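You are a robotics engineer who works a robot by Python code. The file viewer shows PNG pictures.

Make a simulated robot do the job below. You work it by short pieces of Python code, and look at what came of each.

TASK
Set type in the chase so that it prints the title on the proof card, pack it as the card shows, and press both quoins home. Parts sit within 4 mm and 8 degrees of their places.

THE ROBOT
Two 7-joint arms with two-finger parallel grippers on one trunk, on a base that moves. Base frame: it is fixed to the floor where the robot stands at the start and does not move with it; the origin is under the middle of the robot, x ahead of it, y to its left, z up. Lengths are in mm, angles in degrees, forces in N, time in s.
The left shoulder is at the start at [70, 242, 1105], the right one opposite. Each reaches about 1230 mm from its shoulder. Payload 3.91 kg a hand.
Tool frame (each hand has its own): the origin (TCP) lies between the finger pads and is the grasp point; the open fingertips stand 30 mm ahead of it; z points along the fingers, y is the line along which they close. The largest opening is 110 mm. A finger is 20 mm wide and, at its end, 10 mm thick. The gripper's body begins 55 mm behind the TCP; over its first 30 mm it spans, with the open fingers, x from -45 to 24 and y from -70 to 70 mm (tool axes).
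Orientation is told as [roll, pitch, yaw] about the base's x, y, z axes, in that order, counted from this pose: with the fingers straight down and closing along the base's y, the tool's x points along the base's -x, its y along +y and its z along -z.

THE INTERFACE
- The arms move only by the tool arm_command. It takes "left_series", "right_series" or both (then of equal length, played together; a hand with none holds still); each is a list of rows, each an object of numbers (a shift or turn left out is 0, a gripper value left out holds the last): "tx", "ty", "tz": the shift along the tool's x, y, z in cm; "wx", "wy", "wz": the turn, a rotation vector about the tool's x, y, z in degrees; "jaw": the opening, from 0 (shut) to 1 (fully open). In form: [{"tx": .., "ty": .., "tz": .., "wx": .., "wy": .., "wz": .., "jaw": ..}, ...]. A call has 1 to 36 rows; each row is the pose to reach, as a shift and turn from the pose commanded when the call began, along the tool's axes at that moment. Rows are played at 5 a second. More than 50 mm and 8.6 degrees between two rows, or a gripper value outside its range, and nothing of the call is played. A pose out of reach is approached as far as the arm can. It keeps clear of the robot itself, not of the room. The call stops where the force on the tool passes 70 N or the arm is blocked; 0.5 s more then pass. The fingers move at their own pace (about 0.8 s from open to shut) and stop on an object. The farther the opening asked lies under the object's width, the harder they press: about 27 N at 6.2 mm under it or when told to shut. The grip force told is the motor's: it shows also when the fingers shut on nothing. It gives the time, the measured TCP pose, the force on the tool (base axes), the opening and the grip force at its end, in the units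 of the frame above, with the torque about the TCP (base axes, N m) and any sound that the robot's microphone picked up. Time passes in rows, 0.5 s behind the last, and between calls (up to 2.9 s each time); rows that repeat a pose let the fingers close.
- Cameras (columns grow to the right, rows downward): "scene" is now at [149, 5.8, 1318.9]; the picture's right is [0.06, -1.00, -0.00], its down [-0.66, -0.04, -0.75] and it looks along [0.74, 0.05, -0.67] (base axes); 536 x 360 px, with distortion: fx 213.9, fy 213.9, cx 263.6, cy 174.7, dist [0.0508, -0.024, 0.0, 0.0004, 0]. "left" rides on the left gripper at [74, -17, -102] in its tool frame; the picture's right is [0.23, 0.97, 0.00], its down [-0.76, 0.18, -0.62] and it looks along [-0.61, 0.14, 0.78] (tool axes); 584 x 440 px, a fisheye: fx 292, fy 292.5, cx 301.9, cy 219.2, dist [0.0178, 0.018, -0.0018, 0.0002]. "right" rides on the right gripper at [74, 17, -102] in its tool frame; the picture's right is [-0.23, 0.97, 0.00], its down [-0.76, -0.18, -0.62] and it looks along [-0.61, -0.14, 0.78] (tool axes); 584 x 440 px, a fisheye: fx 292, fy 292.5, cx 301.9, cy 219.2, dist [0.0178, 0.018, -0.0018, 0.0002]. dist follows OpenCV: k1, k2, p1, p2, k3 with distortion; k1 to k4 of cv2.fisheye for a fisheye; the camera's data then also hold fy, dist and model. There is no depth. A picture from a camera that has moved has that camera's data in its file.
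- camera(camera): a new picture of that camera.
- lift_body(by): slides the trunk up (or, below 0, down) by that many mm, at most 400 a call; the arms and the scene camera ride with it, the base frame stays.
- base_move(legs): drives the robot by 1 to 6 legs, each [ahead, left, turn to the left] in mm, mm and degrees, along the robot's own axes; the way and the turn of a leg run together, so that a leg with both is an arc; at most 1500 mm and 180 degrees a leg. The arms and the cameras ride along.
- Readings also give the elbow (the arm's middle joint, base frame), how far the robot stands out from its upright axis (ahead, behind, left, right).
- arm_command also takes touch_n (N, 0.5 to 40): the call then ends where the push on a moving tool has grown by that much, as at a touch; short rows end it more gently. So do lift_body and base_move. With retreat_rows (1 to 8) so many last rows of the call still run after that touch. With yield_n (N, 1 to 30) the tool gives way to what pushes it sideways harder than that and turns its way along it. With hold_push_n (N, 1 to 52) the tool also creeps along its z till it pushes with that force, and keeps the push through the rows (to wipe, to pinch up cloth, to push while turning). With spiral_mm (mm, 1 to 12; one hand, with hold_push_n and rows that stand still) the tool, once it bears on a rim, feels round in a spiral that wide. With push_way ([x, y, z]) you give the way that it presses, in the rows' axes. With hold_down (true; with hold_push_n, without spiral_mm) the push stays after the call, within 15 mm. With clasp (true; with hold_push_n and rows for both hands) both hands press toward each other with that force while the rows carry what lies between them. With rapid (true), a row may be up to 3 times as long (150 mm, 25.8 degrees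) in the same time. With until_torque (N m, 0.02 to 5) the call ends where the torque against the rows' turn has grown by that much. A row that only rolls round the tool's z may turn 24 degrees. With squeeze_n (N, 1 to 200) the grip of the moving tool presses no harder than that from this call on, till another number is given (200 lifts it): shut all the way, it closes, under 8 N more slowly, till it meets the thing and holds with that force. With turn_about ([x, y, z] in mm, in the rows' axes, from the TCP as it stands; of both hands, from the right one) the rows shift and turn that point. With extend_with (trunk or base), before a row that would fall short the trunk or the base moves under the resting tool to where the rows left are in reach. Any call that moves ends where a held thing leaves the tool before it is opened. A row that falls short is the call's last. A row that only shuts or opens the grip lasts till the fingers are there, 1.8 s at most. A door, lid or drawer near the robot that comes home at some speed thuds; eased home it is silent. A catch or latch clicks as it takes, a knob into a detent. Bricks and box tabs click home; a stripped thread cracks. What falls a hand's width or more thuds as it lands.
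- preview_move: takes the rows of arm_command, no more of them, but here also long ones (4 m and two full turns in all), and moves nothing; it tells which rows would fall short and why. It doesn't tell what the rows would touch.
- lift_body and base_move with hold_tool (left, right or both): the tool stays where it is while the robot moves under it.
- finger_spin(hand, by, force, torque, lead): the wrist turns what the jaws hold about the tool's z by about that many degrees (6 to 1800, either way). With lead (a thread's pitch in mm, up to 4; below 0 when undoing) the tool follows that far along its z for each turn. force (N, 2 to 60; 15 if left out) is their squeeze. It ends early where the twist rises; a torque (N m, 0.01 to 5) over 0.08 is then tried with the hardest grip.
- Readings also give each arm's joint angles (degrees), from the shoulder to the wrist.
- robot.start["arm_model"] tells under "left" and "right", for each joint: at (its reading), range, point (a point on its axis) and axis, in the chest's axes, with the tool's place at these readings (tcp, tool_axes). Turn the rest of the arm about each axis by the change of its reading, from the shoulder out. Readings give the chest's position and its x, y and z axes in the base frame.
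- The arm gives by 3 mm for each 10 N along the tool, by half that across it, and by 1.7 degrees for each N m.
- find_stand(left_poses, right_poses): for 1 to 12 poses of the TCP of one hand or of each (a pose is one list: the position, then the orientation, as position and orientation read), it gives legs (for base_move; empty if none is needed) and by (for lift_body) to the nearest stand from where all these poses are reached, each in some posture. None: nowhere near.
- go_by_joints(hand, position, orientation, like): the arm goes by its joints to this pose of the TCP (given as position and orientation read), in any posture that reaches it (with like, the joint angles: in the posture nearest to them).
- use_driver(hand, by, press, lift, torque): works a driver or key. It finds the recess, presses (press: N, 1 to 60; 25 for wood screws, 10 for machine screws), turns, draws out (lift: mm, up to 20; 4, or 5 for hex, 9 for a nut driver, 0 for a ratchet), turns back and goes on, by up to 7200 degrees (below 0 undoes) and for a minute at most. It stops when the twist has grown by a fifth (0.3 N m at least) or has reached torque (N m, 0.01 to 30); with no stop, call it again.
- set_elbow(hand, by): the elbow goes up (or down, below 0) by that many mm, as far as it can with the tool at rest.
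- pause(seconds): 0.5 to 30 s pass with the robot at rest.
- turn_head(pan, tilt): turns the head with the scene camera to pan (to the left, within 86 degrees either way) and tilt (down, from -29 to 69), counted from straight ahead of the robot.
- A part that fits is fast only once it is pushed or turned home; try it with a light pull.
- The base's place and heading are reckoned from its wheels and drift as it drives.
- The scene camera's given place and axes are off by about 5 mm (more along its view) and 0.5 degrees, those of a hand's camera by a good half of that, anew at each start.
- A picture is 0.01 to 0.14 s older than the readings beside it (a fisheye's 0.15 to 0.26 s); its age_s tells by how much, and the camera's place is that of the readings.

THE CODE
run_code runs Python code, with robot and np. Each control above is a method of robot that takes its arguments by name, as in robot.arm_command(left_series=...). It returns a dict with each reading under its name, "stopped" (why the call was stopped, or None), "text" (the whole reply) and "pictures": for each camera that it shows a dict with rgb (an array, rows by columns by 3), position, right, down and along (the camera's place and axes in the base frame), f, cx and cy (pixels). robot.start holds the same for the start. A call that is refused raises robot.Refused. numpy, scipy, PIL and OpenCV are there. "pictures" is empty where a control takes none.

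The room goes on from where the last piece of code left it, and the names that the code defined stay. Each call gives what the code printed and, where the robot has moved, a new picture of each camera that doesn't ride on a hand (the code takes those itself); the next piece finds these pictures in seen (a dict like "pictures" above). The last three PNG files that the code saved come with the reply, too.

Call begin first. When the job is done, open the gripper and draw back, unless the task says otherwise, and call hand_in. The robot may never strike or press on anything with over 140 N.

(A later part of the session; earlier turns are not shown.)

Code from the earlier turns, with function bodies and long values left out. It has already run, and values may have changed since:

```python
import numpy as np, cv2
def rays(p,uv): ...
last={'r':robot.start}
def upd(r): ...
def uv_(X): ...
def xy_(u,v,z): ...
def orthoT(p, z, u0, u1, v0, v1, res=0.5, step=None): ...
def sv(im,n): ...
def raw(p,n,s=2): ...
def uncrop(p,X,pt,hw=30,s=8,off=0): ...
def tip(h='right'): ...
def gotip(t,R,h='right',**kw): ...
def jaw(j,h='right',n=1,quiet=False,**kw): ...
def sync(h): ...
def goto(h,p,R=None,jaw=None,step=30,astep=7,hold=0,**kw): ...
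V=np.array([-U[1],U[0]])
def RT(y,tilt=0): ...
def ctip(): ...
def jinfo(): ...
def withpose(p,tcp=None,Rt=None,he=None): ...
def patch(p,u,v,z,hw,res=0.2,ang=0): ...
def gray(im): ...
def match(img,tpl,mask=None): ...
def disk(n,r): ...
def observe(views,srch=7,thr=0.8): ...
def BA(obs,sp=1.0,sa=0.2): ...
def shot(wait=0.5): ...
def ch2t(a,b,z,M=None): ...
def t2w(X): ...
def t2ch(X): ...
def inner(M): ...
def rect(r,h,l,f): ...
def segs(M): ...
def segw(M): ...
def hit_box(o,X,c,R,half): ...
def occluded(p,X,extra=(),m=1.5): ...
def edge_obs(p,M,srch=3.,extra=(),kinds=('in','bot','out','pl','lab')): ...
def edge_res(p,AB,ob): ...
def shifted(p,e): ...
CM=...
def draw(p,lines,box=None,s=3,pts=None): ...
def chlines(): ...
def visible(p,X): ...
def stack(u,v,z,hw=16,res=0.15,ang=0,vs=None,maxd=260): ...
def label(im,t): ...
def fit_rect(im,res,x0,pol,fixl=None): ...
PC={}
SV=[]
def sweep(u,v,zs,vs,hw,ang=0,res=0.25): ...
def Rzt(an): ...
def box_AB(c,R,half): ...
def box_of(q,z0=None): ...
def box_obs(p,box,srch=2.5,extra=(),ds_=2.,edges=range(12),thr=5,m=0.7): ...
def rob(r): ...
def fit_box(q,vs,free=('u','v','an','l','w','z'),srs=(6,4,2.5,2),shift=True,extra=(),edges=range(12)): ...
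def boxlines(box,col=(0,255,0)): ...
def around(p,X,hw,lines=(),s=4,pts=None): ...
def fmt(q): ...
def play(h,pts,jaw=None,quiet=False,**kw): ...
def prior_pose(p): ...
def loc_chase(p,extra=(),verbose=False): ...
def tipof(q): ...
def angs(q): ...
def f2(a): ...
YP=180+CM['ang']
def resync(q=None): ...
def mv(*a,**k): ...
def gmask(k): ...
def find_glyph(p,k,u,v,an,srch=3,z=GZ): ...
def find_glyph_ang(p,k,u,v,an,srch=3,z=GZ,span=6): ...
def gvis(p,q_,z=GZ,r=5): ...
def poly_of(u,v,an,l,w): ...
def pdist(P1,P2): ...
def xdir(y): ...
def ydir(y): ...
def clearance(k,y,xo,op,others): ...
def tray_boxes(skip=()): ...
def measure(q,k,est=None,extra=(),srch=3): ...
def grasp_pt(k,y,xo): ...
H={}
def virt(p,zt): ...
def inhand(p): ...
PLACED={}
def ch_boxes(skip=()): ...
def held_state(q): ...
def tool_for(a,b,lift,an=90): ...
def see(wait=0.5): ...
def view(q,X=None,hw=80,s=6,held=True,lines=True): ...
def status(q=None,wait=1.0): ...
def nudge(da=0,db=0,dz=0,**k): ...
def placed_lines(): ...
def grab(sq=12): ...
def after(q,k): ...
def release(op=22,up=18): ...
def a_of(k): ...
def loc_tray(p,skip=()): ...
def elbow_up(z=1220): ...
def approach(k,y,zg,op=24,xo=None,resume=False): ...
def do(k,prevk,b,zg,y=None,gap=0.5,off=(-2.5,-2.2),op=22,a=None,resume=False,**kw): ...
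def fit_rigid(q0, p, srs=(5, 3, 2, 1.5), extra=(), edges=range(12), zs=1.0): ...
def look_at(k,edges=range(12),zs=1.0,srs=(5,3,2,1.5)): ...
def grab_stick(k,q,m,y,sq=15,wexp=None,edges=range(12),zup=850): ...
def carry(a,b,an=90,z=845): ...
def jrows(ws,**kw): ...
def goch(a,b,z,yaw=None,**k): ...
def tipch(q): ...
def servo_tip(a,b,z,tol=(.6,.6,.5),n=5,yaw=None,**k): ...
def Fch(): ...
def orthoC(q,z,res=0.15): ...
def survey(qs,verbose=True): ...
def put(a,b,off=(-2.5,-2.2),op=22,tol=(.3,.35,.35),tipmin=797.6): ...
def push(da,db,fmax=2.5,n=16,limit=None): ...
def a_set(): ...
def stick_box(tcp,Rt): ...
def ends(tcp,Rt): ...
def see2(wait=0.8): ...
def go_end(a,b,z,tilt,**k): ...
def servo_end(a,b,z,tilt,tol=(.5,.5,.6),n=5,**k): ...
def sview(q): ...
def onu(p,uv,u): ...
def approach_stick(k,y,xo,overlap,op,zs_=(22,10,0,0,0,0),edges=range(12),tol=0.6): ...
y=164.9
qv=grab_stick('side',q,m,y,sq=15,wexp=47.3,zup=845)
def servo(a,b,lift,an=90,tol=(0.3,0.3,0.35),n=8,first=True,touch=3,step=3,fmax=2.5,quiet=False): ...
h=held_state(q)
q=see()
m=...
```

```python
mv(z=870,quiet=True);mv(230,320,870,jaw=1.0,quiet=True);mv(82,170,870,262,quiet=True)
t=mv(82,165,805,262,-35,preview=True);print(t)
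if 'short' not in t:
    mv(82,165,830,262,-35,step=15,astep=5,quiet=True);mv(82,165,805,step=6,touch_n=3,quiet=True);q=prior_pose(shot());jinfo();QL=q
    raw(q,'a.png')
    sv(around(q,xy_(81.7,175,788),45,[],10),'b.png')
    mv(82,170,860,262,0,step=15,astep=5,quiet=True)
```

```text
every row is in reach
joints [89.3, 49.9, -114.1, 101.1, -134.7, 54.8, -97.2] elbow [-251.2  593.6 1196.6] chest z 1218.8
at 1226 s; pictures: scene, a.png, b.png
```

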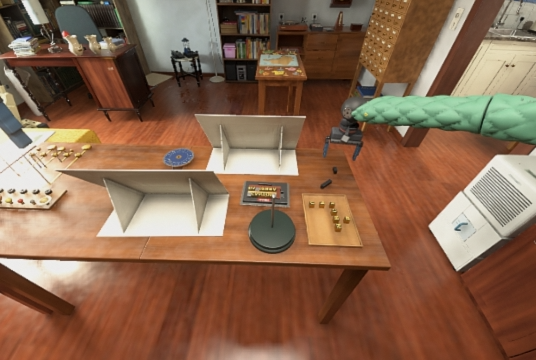

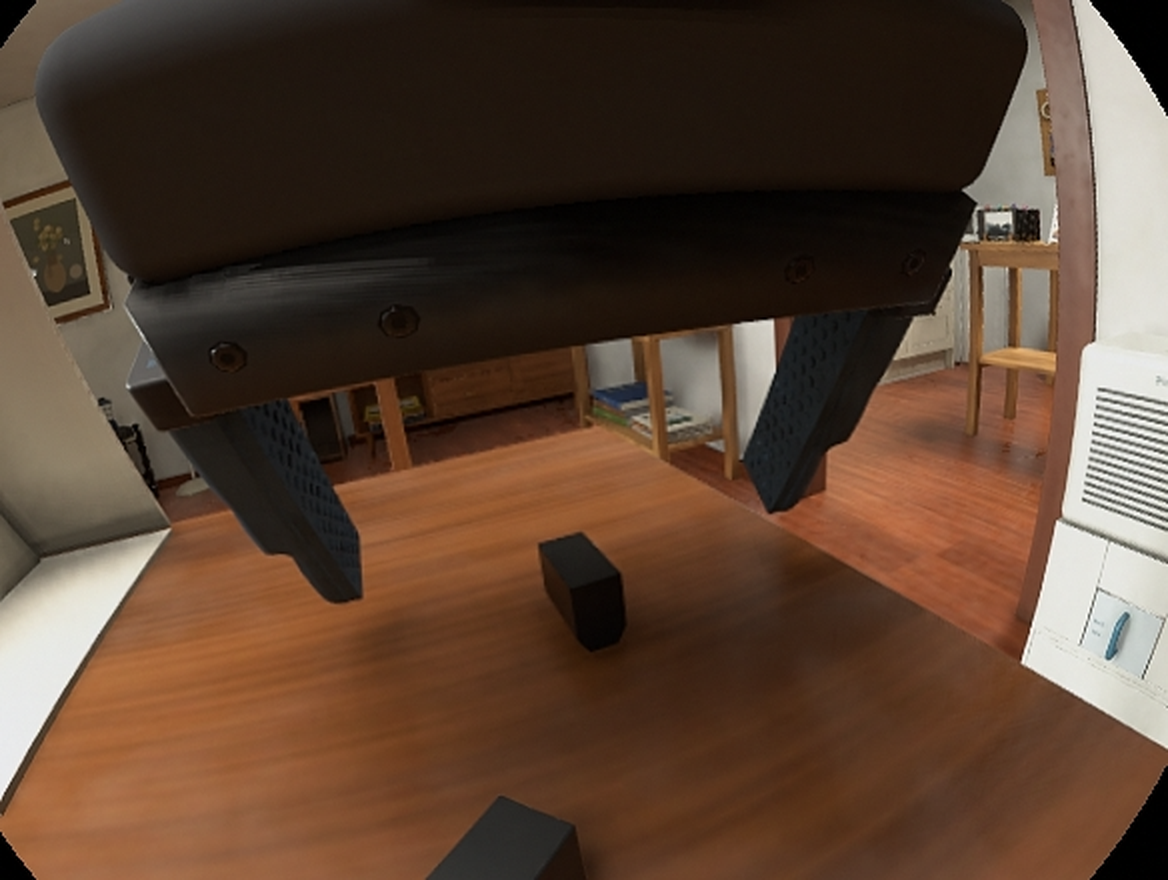

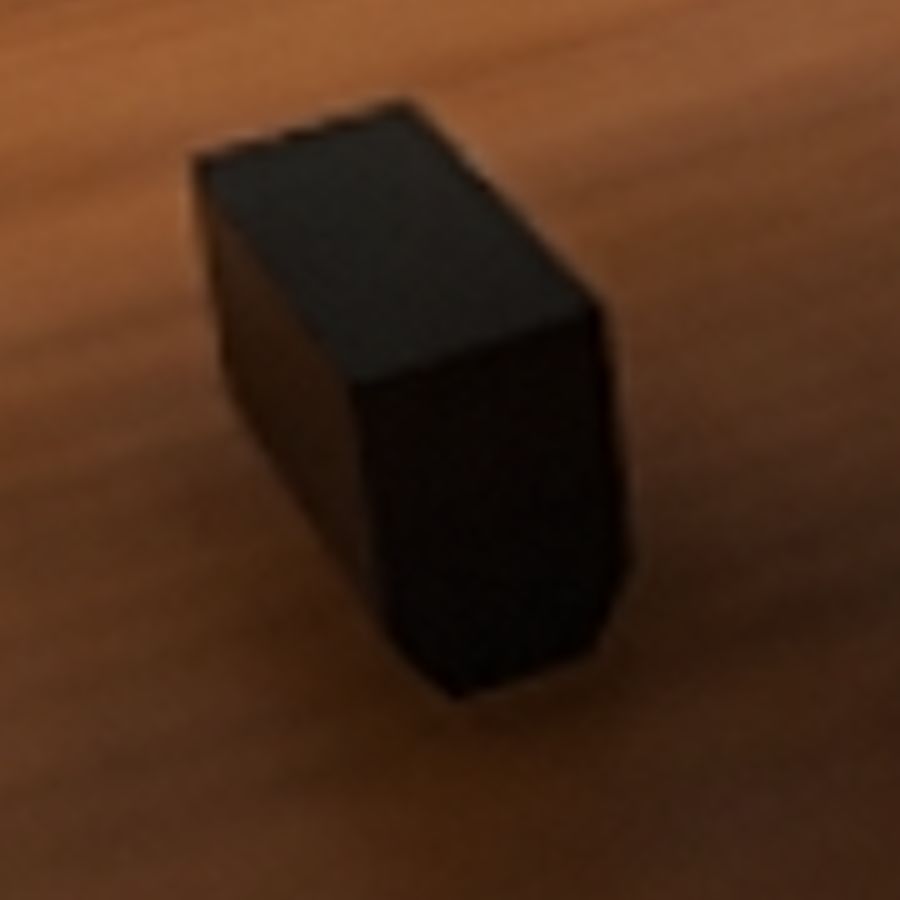

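```python
for uv in [(195,160),(352,385),(598,305),(385,625),(455,698),(595,650),(632,565)]:
    pt=uncrop(QL,xy_(81.7,175,788),uv,45,10);d=rays(QL,pt)[0];o=QL['position'];s=(185.4-uv_(o)[1])/(d[:2]@V);print(f2(uv_(o+d*s)))
def nudge(da=0,db=0,dz=0,**k):
    c=ctip();d=ch2t(da,db,0)-ch2t(0,0,0);k.setdefault('touch_n',8);return mv(c[0]+d[0],c[1]+d[1],c[2]+dz,quiet=True,**k)
mv(130,310,860,YP,jaw=0,squeeze_n=12,quiet=True);mv(230,310,860,quiet=True)
goch(-141,-24,850,step=25);mv(z=822,step=10,quiet=True);see()
q=servo_tip(-141,-24,808,step=4,touch_n=3);q=servo_tip(-141,-24,802,step=2,touch_n=3);q=servo_tip(-141,-24,799.3,step=1,touch_n=3)
q=push(0.8,0,fmax=1.5,limit=-135.6,n=10)
nudge(da=-3);mv(z=815,step=4,quiet=True)
q=servo_tip(-65,-77,815,step=15);q=servo_tip(-65,-77,803,step=3,touch_n=3);q=servo_tip(-65,-77,799.3,step=1,touch_n=3)
q=push(0,0.8,fmax=1.5,limit=-70.3,n=12)
nudge(db=-3);mv(z=815,step=4,quiet=True)
goch(-85,-40,850,jaw=0.9);q=see();survey([q],False);sv(orthoC(q,798),'c.png')
for k in('side','foot'):
    m=fit_rigid(PLACED[k],q,extra=ch_boxes((k,)),zs=0.3,edges=range(4),srs=(4,2,1.5));print(k,f2(t2ch([m['u'],m['v'],m['z']])),m['an']-CM['ang'],m['n'])
```

```text
[94.74, 185.4, 813.47]
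[89.17, 185.4, 799.97]
[76.6, 185.4, 800.29]
[89.32, 185.4, 786.09]
[86.33, 185.4, 780.38]
[78.68, 185.4, 780.48]
[76.24, 185.4, 784.9]
  tip at [-140.81, -24.4, 808.5] F [0.38, 0.14, 0.18]
  tip at [-141.58, -23.88, 801.73] F [-0.28, -0.07, -0.12]
  tip at [-140.62, -23.55, 798.82] F [0.2, 0.07, -0.33]
    [-140.6, -23.6, 798.81] F [0.07, -0.17, 0.07]
    [-139.77, -23.49, 798.43] F [-0.35, 0.3, 0.21]
    [-138.16, -23.37, 798.71] F [-0.15, -0.05, 0.22]
    [-137.33, -23.24, 799.33] F [-0.08, -0.21, -0.07]
    [-137.14, -24.15, 798.77] F [-2.91, 0.12, 0.87]
  tip at [-64.55, -76.71, 814.83] F [-0.04, 0.0, -0.19]
  tip at [-65.44, -76.46, 802.95] F [0.32, -0.02, 0.07]
  tip at [-64.81, -77.14, 799.84] F [0.06, -0.18, -0.03]
    [-65.24, -76.37, 799.57] F [0.16, -0.1, 0.09]
    [-64.58, -75.56, 800.5] F [-0.33, -0.11, -0.21]
    [-65.7, -74.64, 799.04] F [0.04, 0.2, -0.08]
    [-64.77, -73.01, 799.72] F [-0.24, 0.24, -0.18]
    [-65.89, -72.18, 799.17] F [-0.06, 0.25, -0.16]
    [-65.21, -71.25, 799.37] F [-0.15, -0.55, -0.03]
    [-65.47, -70.95, 800.21] F [-0.24, -3.07, -0.34]
side [-120.13, -24.05, 798.1] 89.88937325499222 28
foot [-64.74, -54.74, 798.23] 0.441488480859743 73
at 1279 s; pictures: scene, c.png
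```

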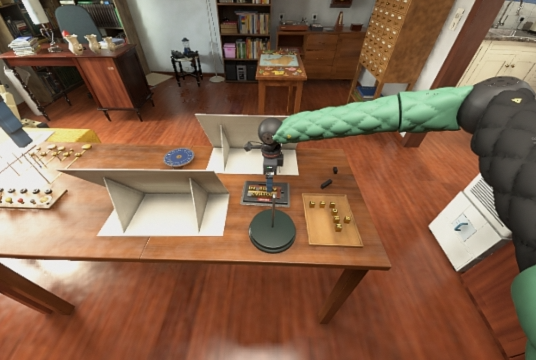

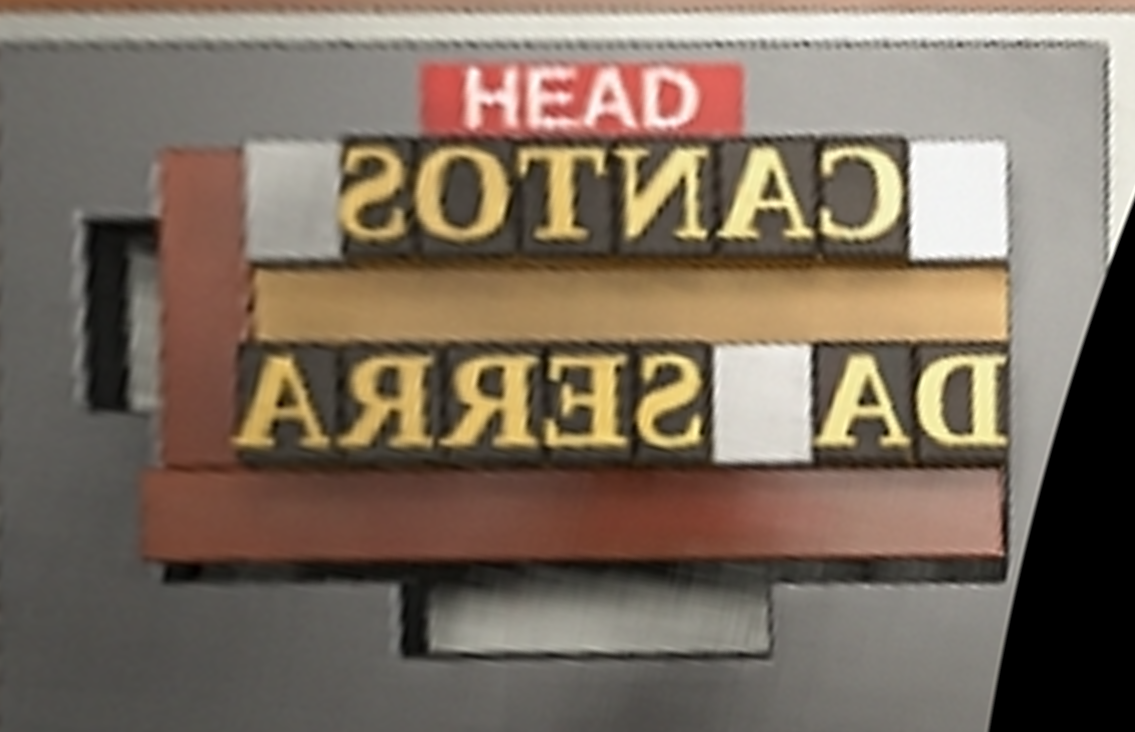

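```python
for k,(a,b) in (('side',(-120,-24)),('foot',(-65.1,-55))):
    c=ch2t(a,b,0);PLACED[k].update(u=c[0],v=c[1])
mv(z=860,quiet=True);mv(200,310,860,jaw=0.8,quiet=True)
vs=[]
for (u,v,z,y) in [(110,230,850,170),(100,200,835,200),(95,190,840,260),(82,171,835,180)]:
    mv(u,v,z,y,quiet=True);q=prior_pose(shot());resync(q);vs.append(q)
PC['q_s'].update(z=797.5,z0=781.5);PC['q_l'].update(u=132,v=264,an=40.3,l=56,w=13.6,z=797.5,z0=781.5)
m,v2=fit_box(PC['q_s'],vs+[SV[2],SV[3],SV[6]],free=('u','v','an','l','w','z'),srs=(3,2,1.5),edges=range(4));print(fmt(m));PC['q_s']=m
sv(np.hstack([around(p,box_of(m)[0],40,boxlines(box_of(m)),4) for p in v2[:4]]),'a.png')
sv(np.hstack([orthoT(vs[i],m['z'],90,175,225,305,0.15,10) for i in(0,1)]),'b.png')
```

```text
{'u': 81.35, 'v': 170.8, 'an': 89.69, 'l': 27.88, 'w': 13.68, 'z': 797.12, 'z0': 781.5, 'n': 233.0}
at 1291 s; pictures: scene, a.png, b.png
```

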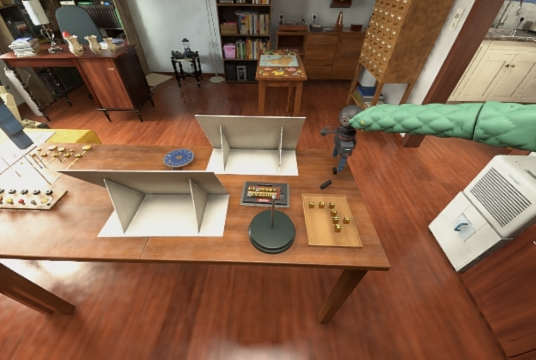

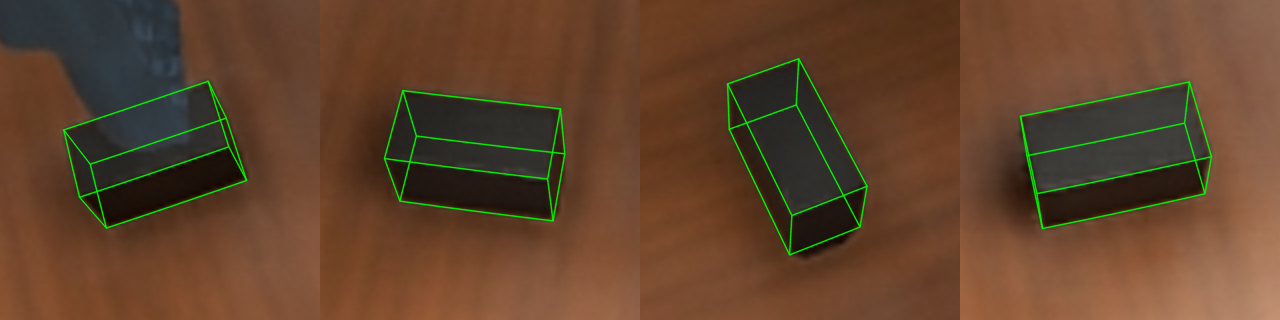

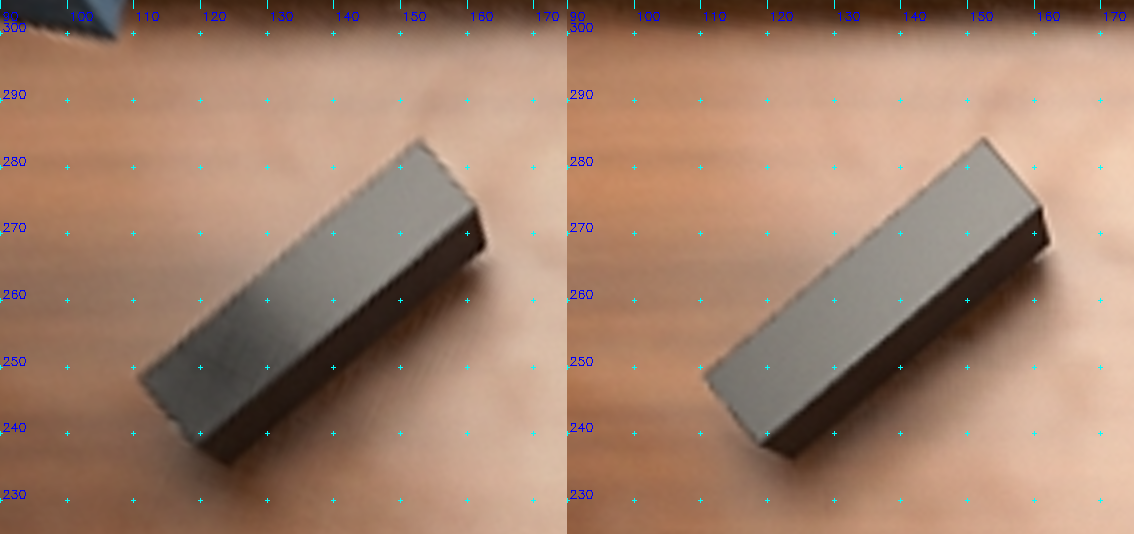

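```python
PC['q_s'].update(l=27.9,w=13.7,z0=781.6);PC['q_l'].update(u=135.8,v=260.8,an=40.3,l=55.6,w=13.7,z=797.1,z0=781.6)
y=179.7
q,m=approach_stick('q_s',y,0.,6.0,38,edges=range(8))
qv=grab_stick('q_s',q,m,y,sq=20,wexp=27.2,zup=845,edges=range(8))
sv(around(qv,box_of(H['ih'])[0],60,boxlines(box_of(H['ih'])),6),'a.png');print(H['zt'])
```

```text
q_s err [-0.12, 0.31, 37.87] shift [0.61, -0.49, 0.14, -0.03] 39 res 0.14
  q_s err [-0.02, 0.13, 21.03] shift [-0.21, -0.71, -0.04, 0.02] 39 res 0.14
  q_s err [-0.8, -0.42, 10.34] shift [0.29, -0.58, 0.2, -0.11] 39 res 0.11
  q_s err [0.7, 0.79, -0.05] shift [0.36, -0.11, 0.07, 0.15] 39 res 0.24
  q_s err [-0.67, -0.83, -0.06] shift [0.13, -1.06, -0.08, -0.23] 39 res 0.18
  q_s err [0.03, -0.73, -0.58] shift [0.56, -0.92, 0.42, 0.04] 39 res 0.17
  q_s err [1.08, 1.16, 0.66] shift [1.08, -1.08, 0.2, 0.04] 37 res 0.19
  grip 27.2 16.0
  expected {'u': -1.08, 'v': 0.0, 'an': 90.0, 'l': 27.9, 'w': 13.7, 'z': 796.92, 'z0': 781.4, 'n': 37.0, 'res': 0.19}
  in hand {'u': -0.67, 'v': -0.31, 'an': 90.82, 'l': 27.9, 'w': 13.7, 'z': 796.82, 'z0': 781.3, 'n': 21.0, 'res': 0.22} w 27.2
795.4777338341371
at 1306 s; pictures: scene, a.png
```

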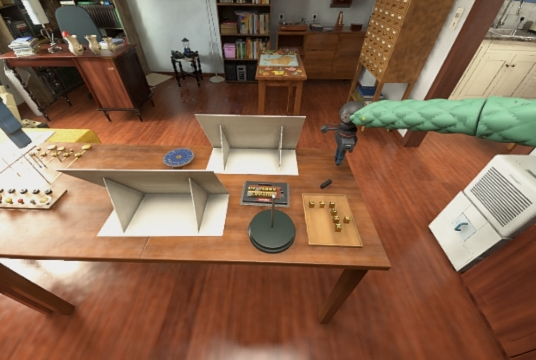

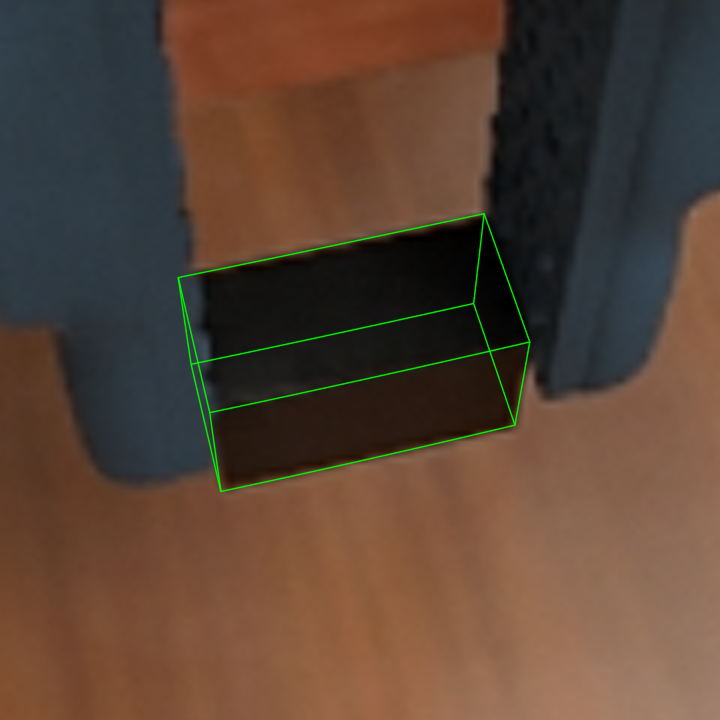

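```python
H['ih'].update(u=-0.8,v=0.,an=90.)
carry(-134.7,-24.2,90,850)
mv(z=828,step=8,quiet=True);see()
for lf,tol in ((24,(.7,.6,1)),(18.3,(.6,.3,.6)),(15,(.6,.6,.7)),(12.5,(.7,.6,.7)),(10,(.7,.6,.7)),(8,(.7,.6,.6))):
    q,ok=servo(-134.7,-24.2,lf,tol=tol,step=1.2,quiet=True)
    if ok is False: break
sv(view(q,hw=90,s=5),'a.png');print(last['r']['text'])
```

```text
servo 0 lift 24 [0.43, -0.39, -0.13] ang -0.08 F [-0.68, -0.03, -0.83] tipz 819.4 n 198 w 27.2
  servo 1 lift 18.3 [-0.37, -0.21, 0.13] ang 0.09 F [-0.35, 0.35, -1.01] tipz 813.9 n 197 w 27.2
  servo 1 lift 15 [0.26, -0.35, -0.47] ang -0.15 F [-1.96, -0.62, -0.27] tipz 810.0 n 213 w 27.2
  servo 0 lift 12.5 [-0.18, 0.05, 0.29] ang -0.14 F [0.03, -0.2, -0.72] tipz 808.3 n 202 w 27.2
  servo 0 lift 10 [0.03, 0.1, 0.51] ang -0.15 F [-0.92, 0.3, -0.45] tipz 806.0 n 212 w 27.2
  servo 0 lift 8 [0.24, 0.23, -0.08] ang 0.42 F [-2.8, 0.06, 0.43] tipz 803.4 n 221 w 27.2
t: 1324.2
left_position: [1517.9, -84.8, 1248.4]
left_orientation: [-0.3, -0.1, -129.1]
left_force: [-0.7, -0.3, -0.7]
left_mean force: [0.06, -0.24, 0.28]
left_moment: [-0.04, 0.01, -0.02]
left_grip_width: 110.1
left_finger_force: 0.1
left_joint angles: [70.3, 88.5, -39.1, 133.0, 111.7, -112.1, 48.3]
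left_elbow: [1974.8, -20.8, 1238.7]
right_position: [931.9, 38.7, 833.8]
right_orientation: [-0.1, 0.0, 137.8]
right_force: [-2.2, 2.1, 0.2]
right_mean force: [-2.08, 1.87, 0.43]
right_moment: [0.06, 0.08, 0.0]
right_grip_width: 27.2
right_finger_force: 15.9
right_joint angles: [91.2, 32.2, -113.1, 104.6, -95.2, 67.8, -13.3]
right_elbow: [705.4, 448.3, 1219.9]
trunk travel left (down, up): [-669.0, 271.0]
robot x, y, heading: [1437.6, 558.4, -128.8]
stands out: [780.0, 270.0, 871.0, 589.0]
chest position: [1434.4, 551.0, 1223.7]
chest axes: [[-0.6264, -0.7795, -0.0076], [0.7795, -0.6264, -0.0025], [-0.0028, -0.0075, 1.0]]
head pan, tilt: [0.0, 42.0]
stops so far: 1, the hardest at 90 N
at 1324 s; pictures: scene, a.png
```

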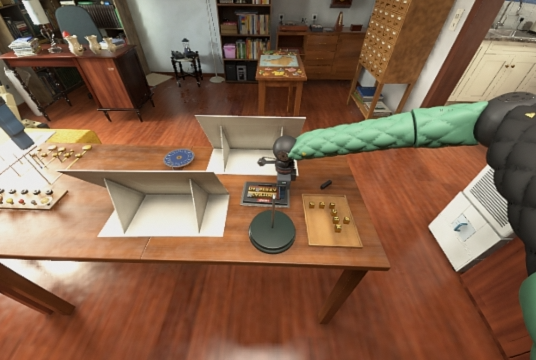

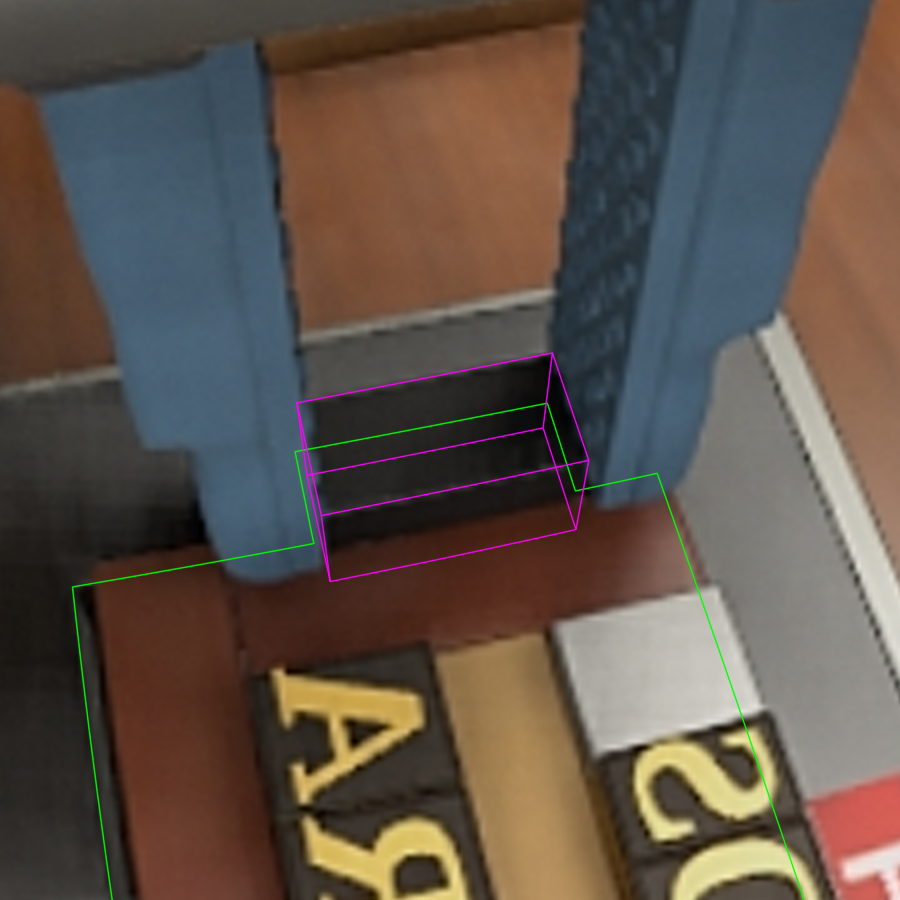

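```python
nudge(da=-0.3);q=status();h=held_state(q)
r=jaw(33/110,n=2);H['ih']=None;print(r['text'].split('head pan')[1])
PLACED['q_s']=dict(h,z=803,z0=787.5)
q=see();sv(view(q,hw=90,s=5),'a.png')
mv(z=822,step=3,quiet=True);jaw(0,n=2,squeeze_n=30,quiet=True)
q=servo_tip(-135,-24.2,813,step=3,touch_n=3)
r=mv(z=803,step=0.6,touch_n=2,quiet=True);q=status()
sv(view(q,hw=90,s=5),'b.png');print(r['text'].split('head pan')[1])
```

```text
tip [-133.65, -23.98, 803.28] F [-2.48, 0.07, 0.2] held [-134.45, -23.97, 7.81]
right t 1326.3 pos [932.0, 38.6, 834.0] ori [-0.1, -0.1, 137.8] F [-0.5, 0.6, 0.4] w 33.3 ff 0.1 stop None
, tilt: [0.0, 42.0]
stops so far: 1, the hardest at 90 N
  tip at [-135.36, -24.59, 812.79] F [-0.06, -0.02, 0.03]
r t1334 tip [325.1 333.9 806.7] yaw137.2 err [0.8 0.9 0. ] [-0.1 -0.1 -0. ] F [0.8, -0.4, 0.6] w 0.0 ff 19.8 STOP stopped in row 12 (right hand): the force on the tool changed by as much as was asked; the
tip [-135.18, -23.9, 806.93] F [0.33, -0.1, 1.2]
, tilt: [0.0, 42.0]
stops so far: 1, the hardest at 90 N
stopped in row 12 (right hand): the force on the tool changed by as much as was asked; the commanded pose now lies on the row's line, as far along as the tool got
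at 1335 s; pictures: scene, a.png, b.png
```

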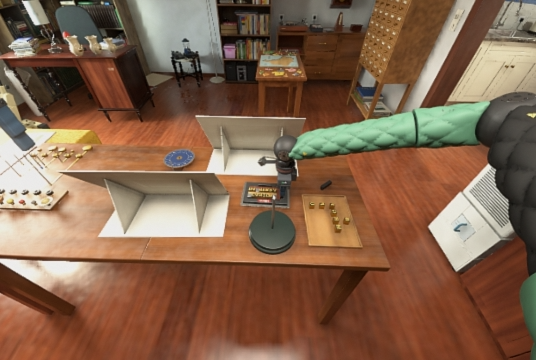

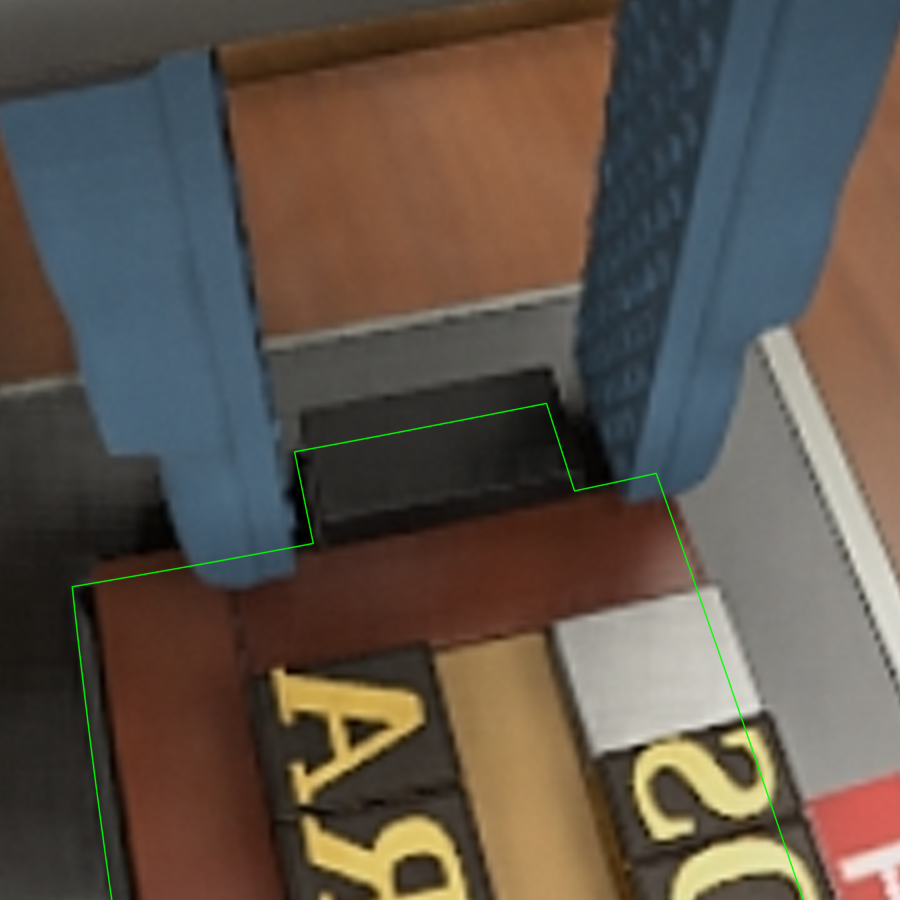

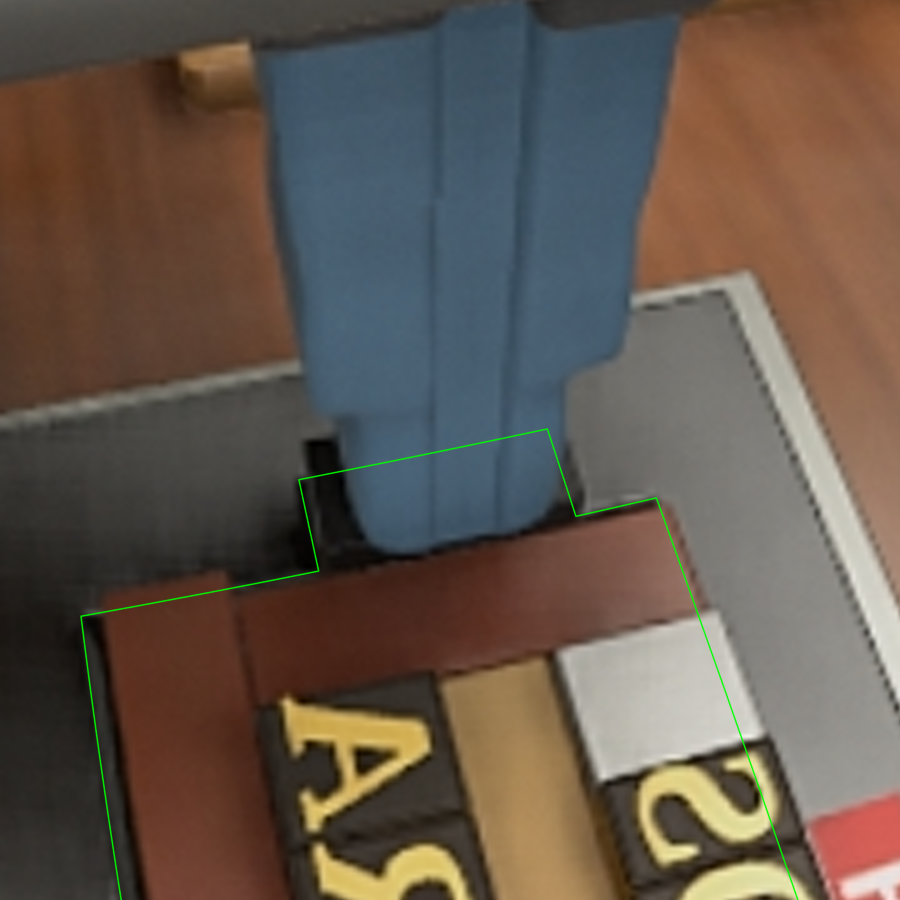

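```python
def press(F,rows=20):
    r=upd(robot.arm_command(right_series=[{'tz':0.0}]*rows,hold_push_n=F,hold_down=True))
    print(F,'N:',r['stopped'],r.get('right_mean force'),r['right_force'],'|',r['text'].split('head pan')[1].split('\n')[1:])
    p=shot(0);q=loc_chase(p,ch_boxes());print('   tip',f2(tipch(q)),'F',last['r']['right_force']);return q
for F in (8,16,26,36): q=press(F)
sv(view(q,hw=90,s=5),'a.png')
resync(q);r=mv(z=ctip()[2]+18,step=3);q=status()
```

```text
8 N: None [-1.54, 3.0, 7.94] [-1.6, 2.9, 6.0] | ['heard: snap', 'stops so far: 1, the hardest at 90 N']
   tip [-135.24, -24.22, 807.0] F [-1.6, 2.9, 6.0]
16 N: None [-1.74, 4.84, 15.4] [-1.5, 4.8, 15.8] | ['stops so far: 1, the hardest at 90 N']
   tip [-135.16, -24.26, 806.99] F [-1.5, 4.8, 15.8]
26 N: None [-0.84, 6.45, 25.4] [-0.9, 6.1, 24.8] | ['stops so far: 1, the hardest at 90 N']
   tip [-135.12, -24.29, 806.97] F [-0.9, 6.1, 24.8]
36 N: None [-2.6, 7.6, 35.83] [-3.1, 8.0, 36.9] | ['stops so far: 1, the hardest at 90 N']
   tip [-135.12, -24.39, 806.91] F [-3.1, 8.0, 36.9]
r t1354 tip [324.7 333.8 809. ] yaw137.2 err [ -0.    0.5 -15.9] [-0.1 -0.3  0. ] F [0.3, 0.5, 0.2] w 0.0 ff 19.8 
RESYNC [ -0.    0.5 -15.9] [-0.13, -0.29, 0.03] [91.0, 32.7, -112.4, 104.9, -95.3, 68.3, -12.9]
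tip [-135.1, -23.78, 809.45] F [0.12, 0.05, -0.24]
at 1355 s; pictures: scene, a.png
```

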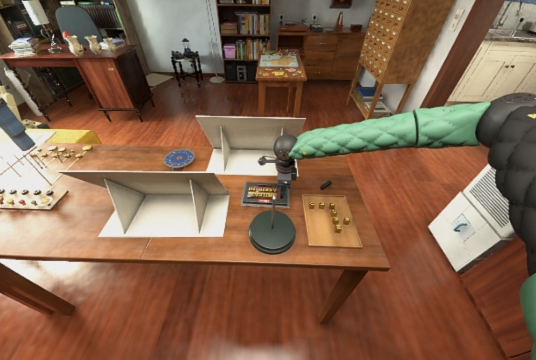

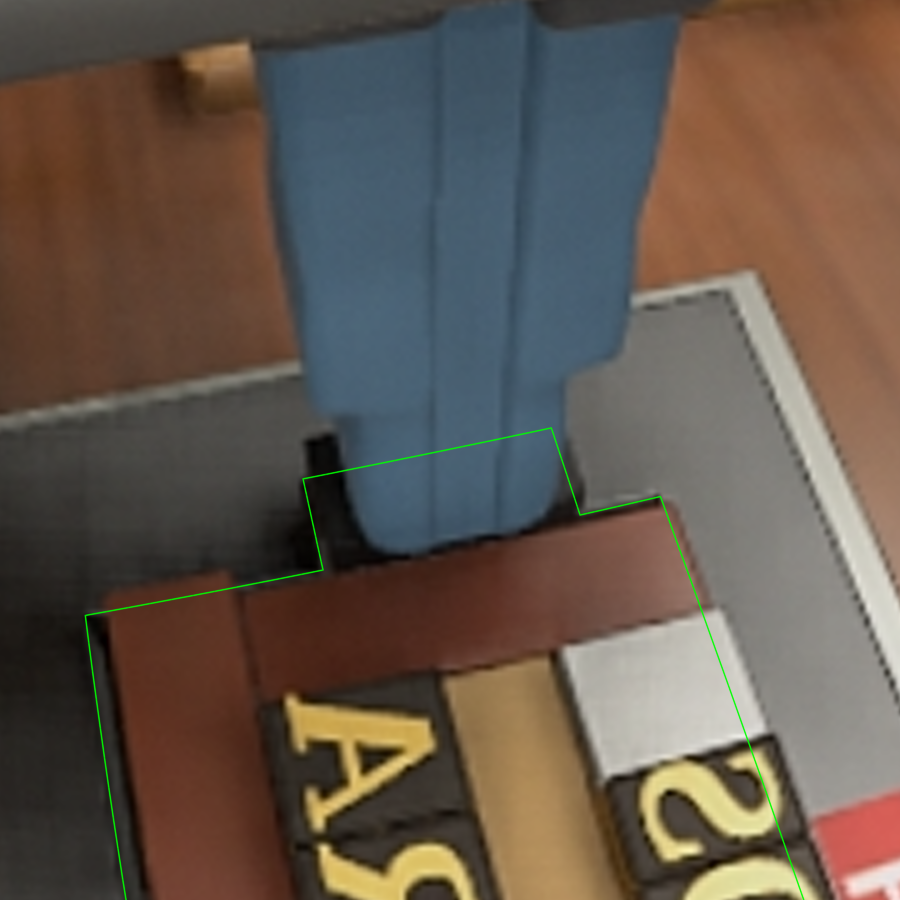

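```python
c=ch2t(-135.2,-24.2,0);PLACED['q_s'].update(u=c[0],v=c[1],z=803,z0=787.5)
mv(z=850,step=10,quiet=True);mv(200,300,850,150,jaw=68/110,quiet=True)
y=130.3
q,m=approach_stick('q_l',y,0.,5.8,66,edges=range(8),tol=0.8)
sv(around(q,box_of(m)[0],100,boxlines(box_of(m)),4),'b.png')
qv=grab_stick('q_l',q,m,y,sq=22,wexp=55.2,zup=845,edges=range(8))
sv(around(qv,box_of(H['ih'])[0],100,boxlines(box_of(H['ih'])),4),'a.png');print(H['zt'])
```

```text
q_l err [-0.18, -0.72, 36.51] shift [-0.2, 0.22, 0.1, 0.68] 80 res 0.13
  q_l err [0.1, 0.18, 21.86] shift [0.8, 0.41, -0.05, 0.26] 80 res 0.18
  q_l err [0.5, 0.37, 10.33] shift [-0.78, 0.56, 0.01, 0.61] 80 res 0.18
  q_l err [-0.56, -0.69, -0.28] shift [-0.14, 0.39, 0.11, -0.05] 80 res 0.14
  q_l err [-0.12, -0.71, 0.12] shift [-0.22, 0.57, 0.06, -0.49] 80 res 0.16
  grip 55.4 21.4
  expected {'u': -0.46, 'v': 0.0, 'an': 90.0, 'l': 55.6, 'w': 13.7, 'z': 796.9, 'z0': 781.4, 'n': 80.0, 'res': 0.16}
  in hand {'u': -0.66, 'v': -0.12, 'an': 89.95, 'l': 55.6, 'w': 13.7, 'z': 796.56, 'z0': 781.06, 'n': 57.0, 'res': 0.27} w 55.4
795.1209525669957
at 1373 s; pictures: scene, b.png, a.png
```

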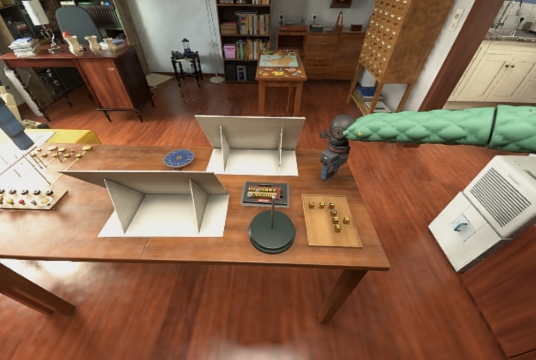

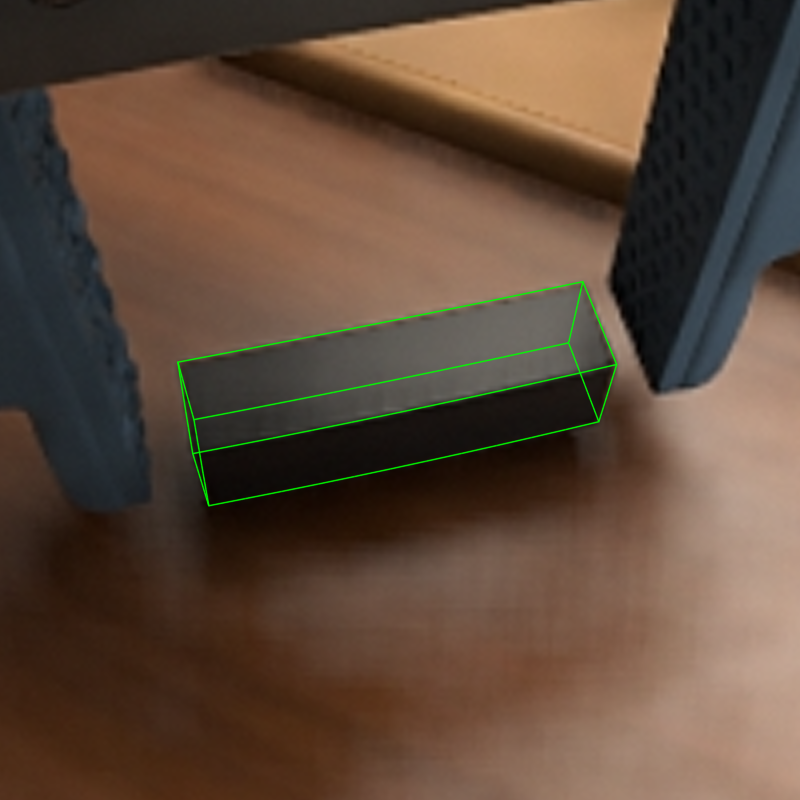

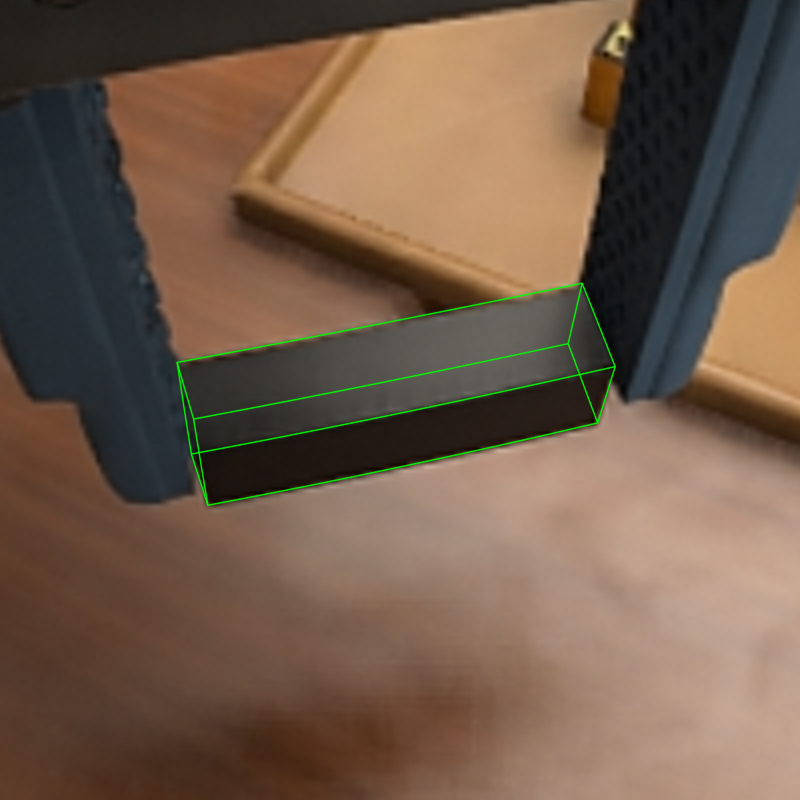

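```python
H['ih'].update(u=-0.5,v=0.,an=90.,l=56.)
mv(170,300,850,268,quiet=True);t=tool_for(-65.3,-69.8,0,180);print(f2(t))
mv(t[0],t[1],850,t[3],step=25,quiet=True);jinfo()
mv(z=830,step=8,quiet=True);see()
for lf,tol in ((25,(.6,.7,1)),(19,(.3,.6,.6))):
    q,ok=servo(-65.3,-69.8,lf,180,tol=tol,step=1.5,quiet=True)
    if ok is False: break
sv(view(q,hw=110,s=4),'a.png');survey([q]);print(f2(q['e']))
```

```text
[392.85, 286.03, 795.12, 268.09]
joints [92.6, 25.4, -109.5, 97.0, -90.5, 70.9, -104.5] elbow [ -53.9  465.7 1238.8] chest z 1226.4
  servo 1 lift 25 [0.36, -0.27, 0.08] ang 0.02 F [0.17, 0.38, -1.24] tipz 820.2 n 246 w 55.4
  servo 0 lift 19 [-0.03, -0.28, 0.32] ang 0.03 F [-0.4, -0.03, -0.81] tipz 814.4 n 244 w 55.4
C [-21.12, -8.92] 1 [0.95]
A3 [-35.03, -8.87] 1 [0.95]
N [-50.18, -9.02] 1 [0.95]
T [-64.56, -8.9] 1 [0.95]
O [-79.12, -9.15] 1 [0.96]
S2 [-91.96, -8.98] 1 [0.8]
D [-6.59, -38.98] 1 [0.97]
A1 [-21.07, -39.12] 1 [0.94]
S1 [-49.0, -39.03] 1 [0.96]
E [-61.05, -39.01] 1 [0.96]
R2 [-75.2, -39.1] 1 [0.97]
R1 [-90.08, -39.07] 1 [0.96]
A2 [-105.12, -39.25] 1 [0.97]
[-0.82, 0.38, 0.56, -0.01, -0.0, -0.03]
at 1387 s; pictures: scene, a.png
```

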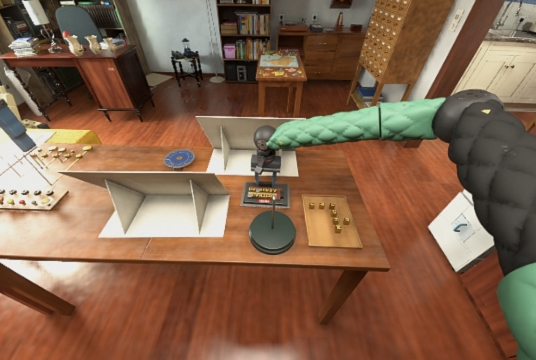

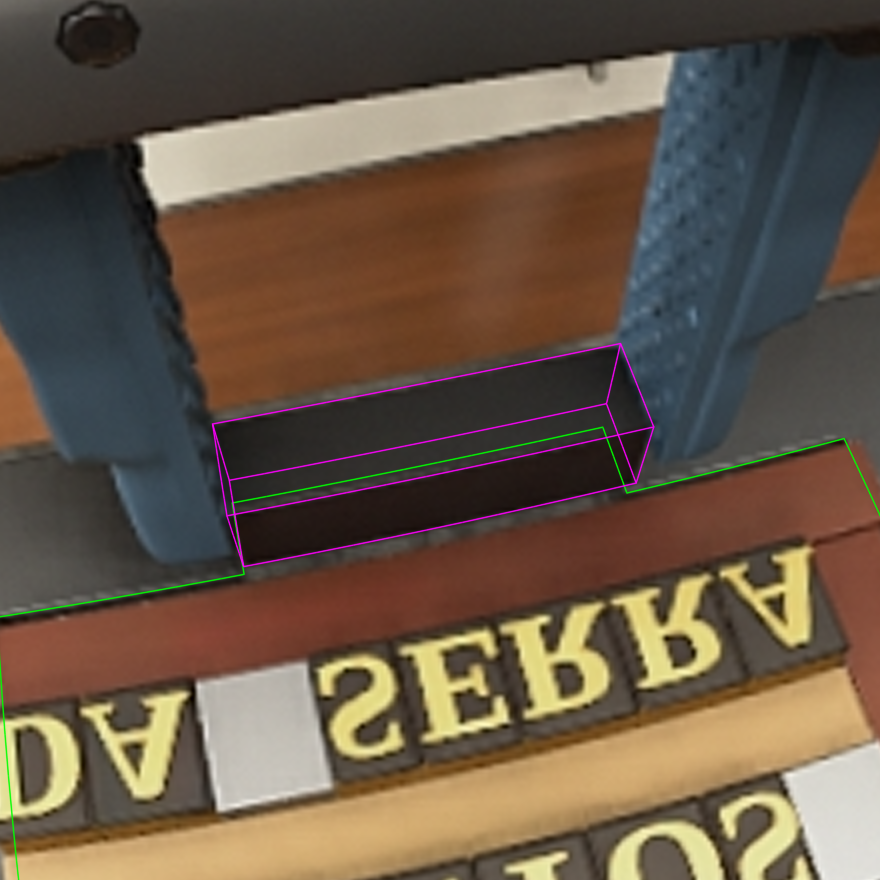

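```python
for lf,tol in ((18,(.3,.6,.5)),(15.5,(.6,.7,.7)),(13,(.7,.7,.7)),(10.5,(.7,.7,.7)),(8.4,(.7,.7,.6))):
    q,ok=servo(-65.15,-69.9,lf,180,tol=tol,step=0.8,quiet=True,fmax=3.5)
    if ok is False: break
sv(view(q,hw=110,s=4),'a.png')
```

```text
servo 7 lift 18 [-0.51, -0.02, 0.67] ang 0.10 F [-0.02, -0.02, -1.4] tipz 813.8 n 241 w 55.4
  servo 2 lift 15.5 [-0.58, -0.44, -0.19] ang -0.40 F [0.33, -0.17, -0.95] tipz 810.4 n 258 w 55.4
  servo 0 lift 13 [0.16, 0.42, 0.59] ang 0.02 F [0.01, -0.2, -1.03] tipz 808.7 n 271 w 55.4
  servo 0 lift 10.5 [-0.14, 0.47, -0.12] ang 0.02 F [-0.15, -0.19, -1.59] tipz 805.5 n 267 w 55.4
  servo 0 lift 8.4 [-0.11, 0.03, -0.17] ang 0.03 F [0.17, 0.22, -0.98] tipz 803.4 n 262 w 55.4
at 1404 s; pictures: scene, a.png
```

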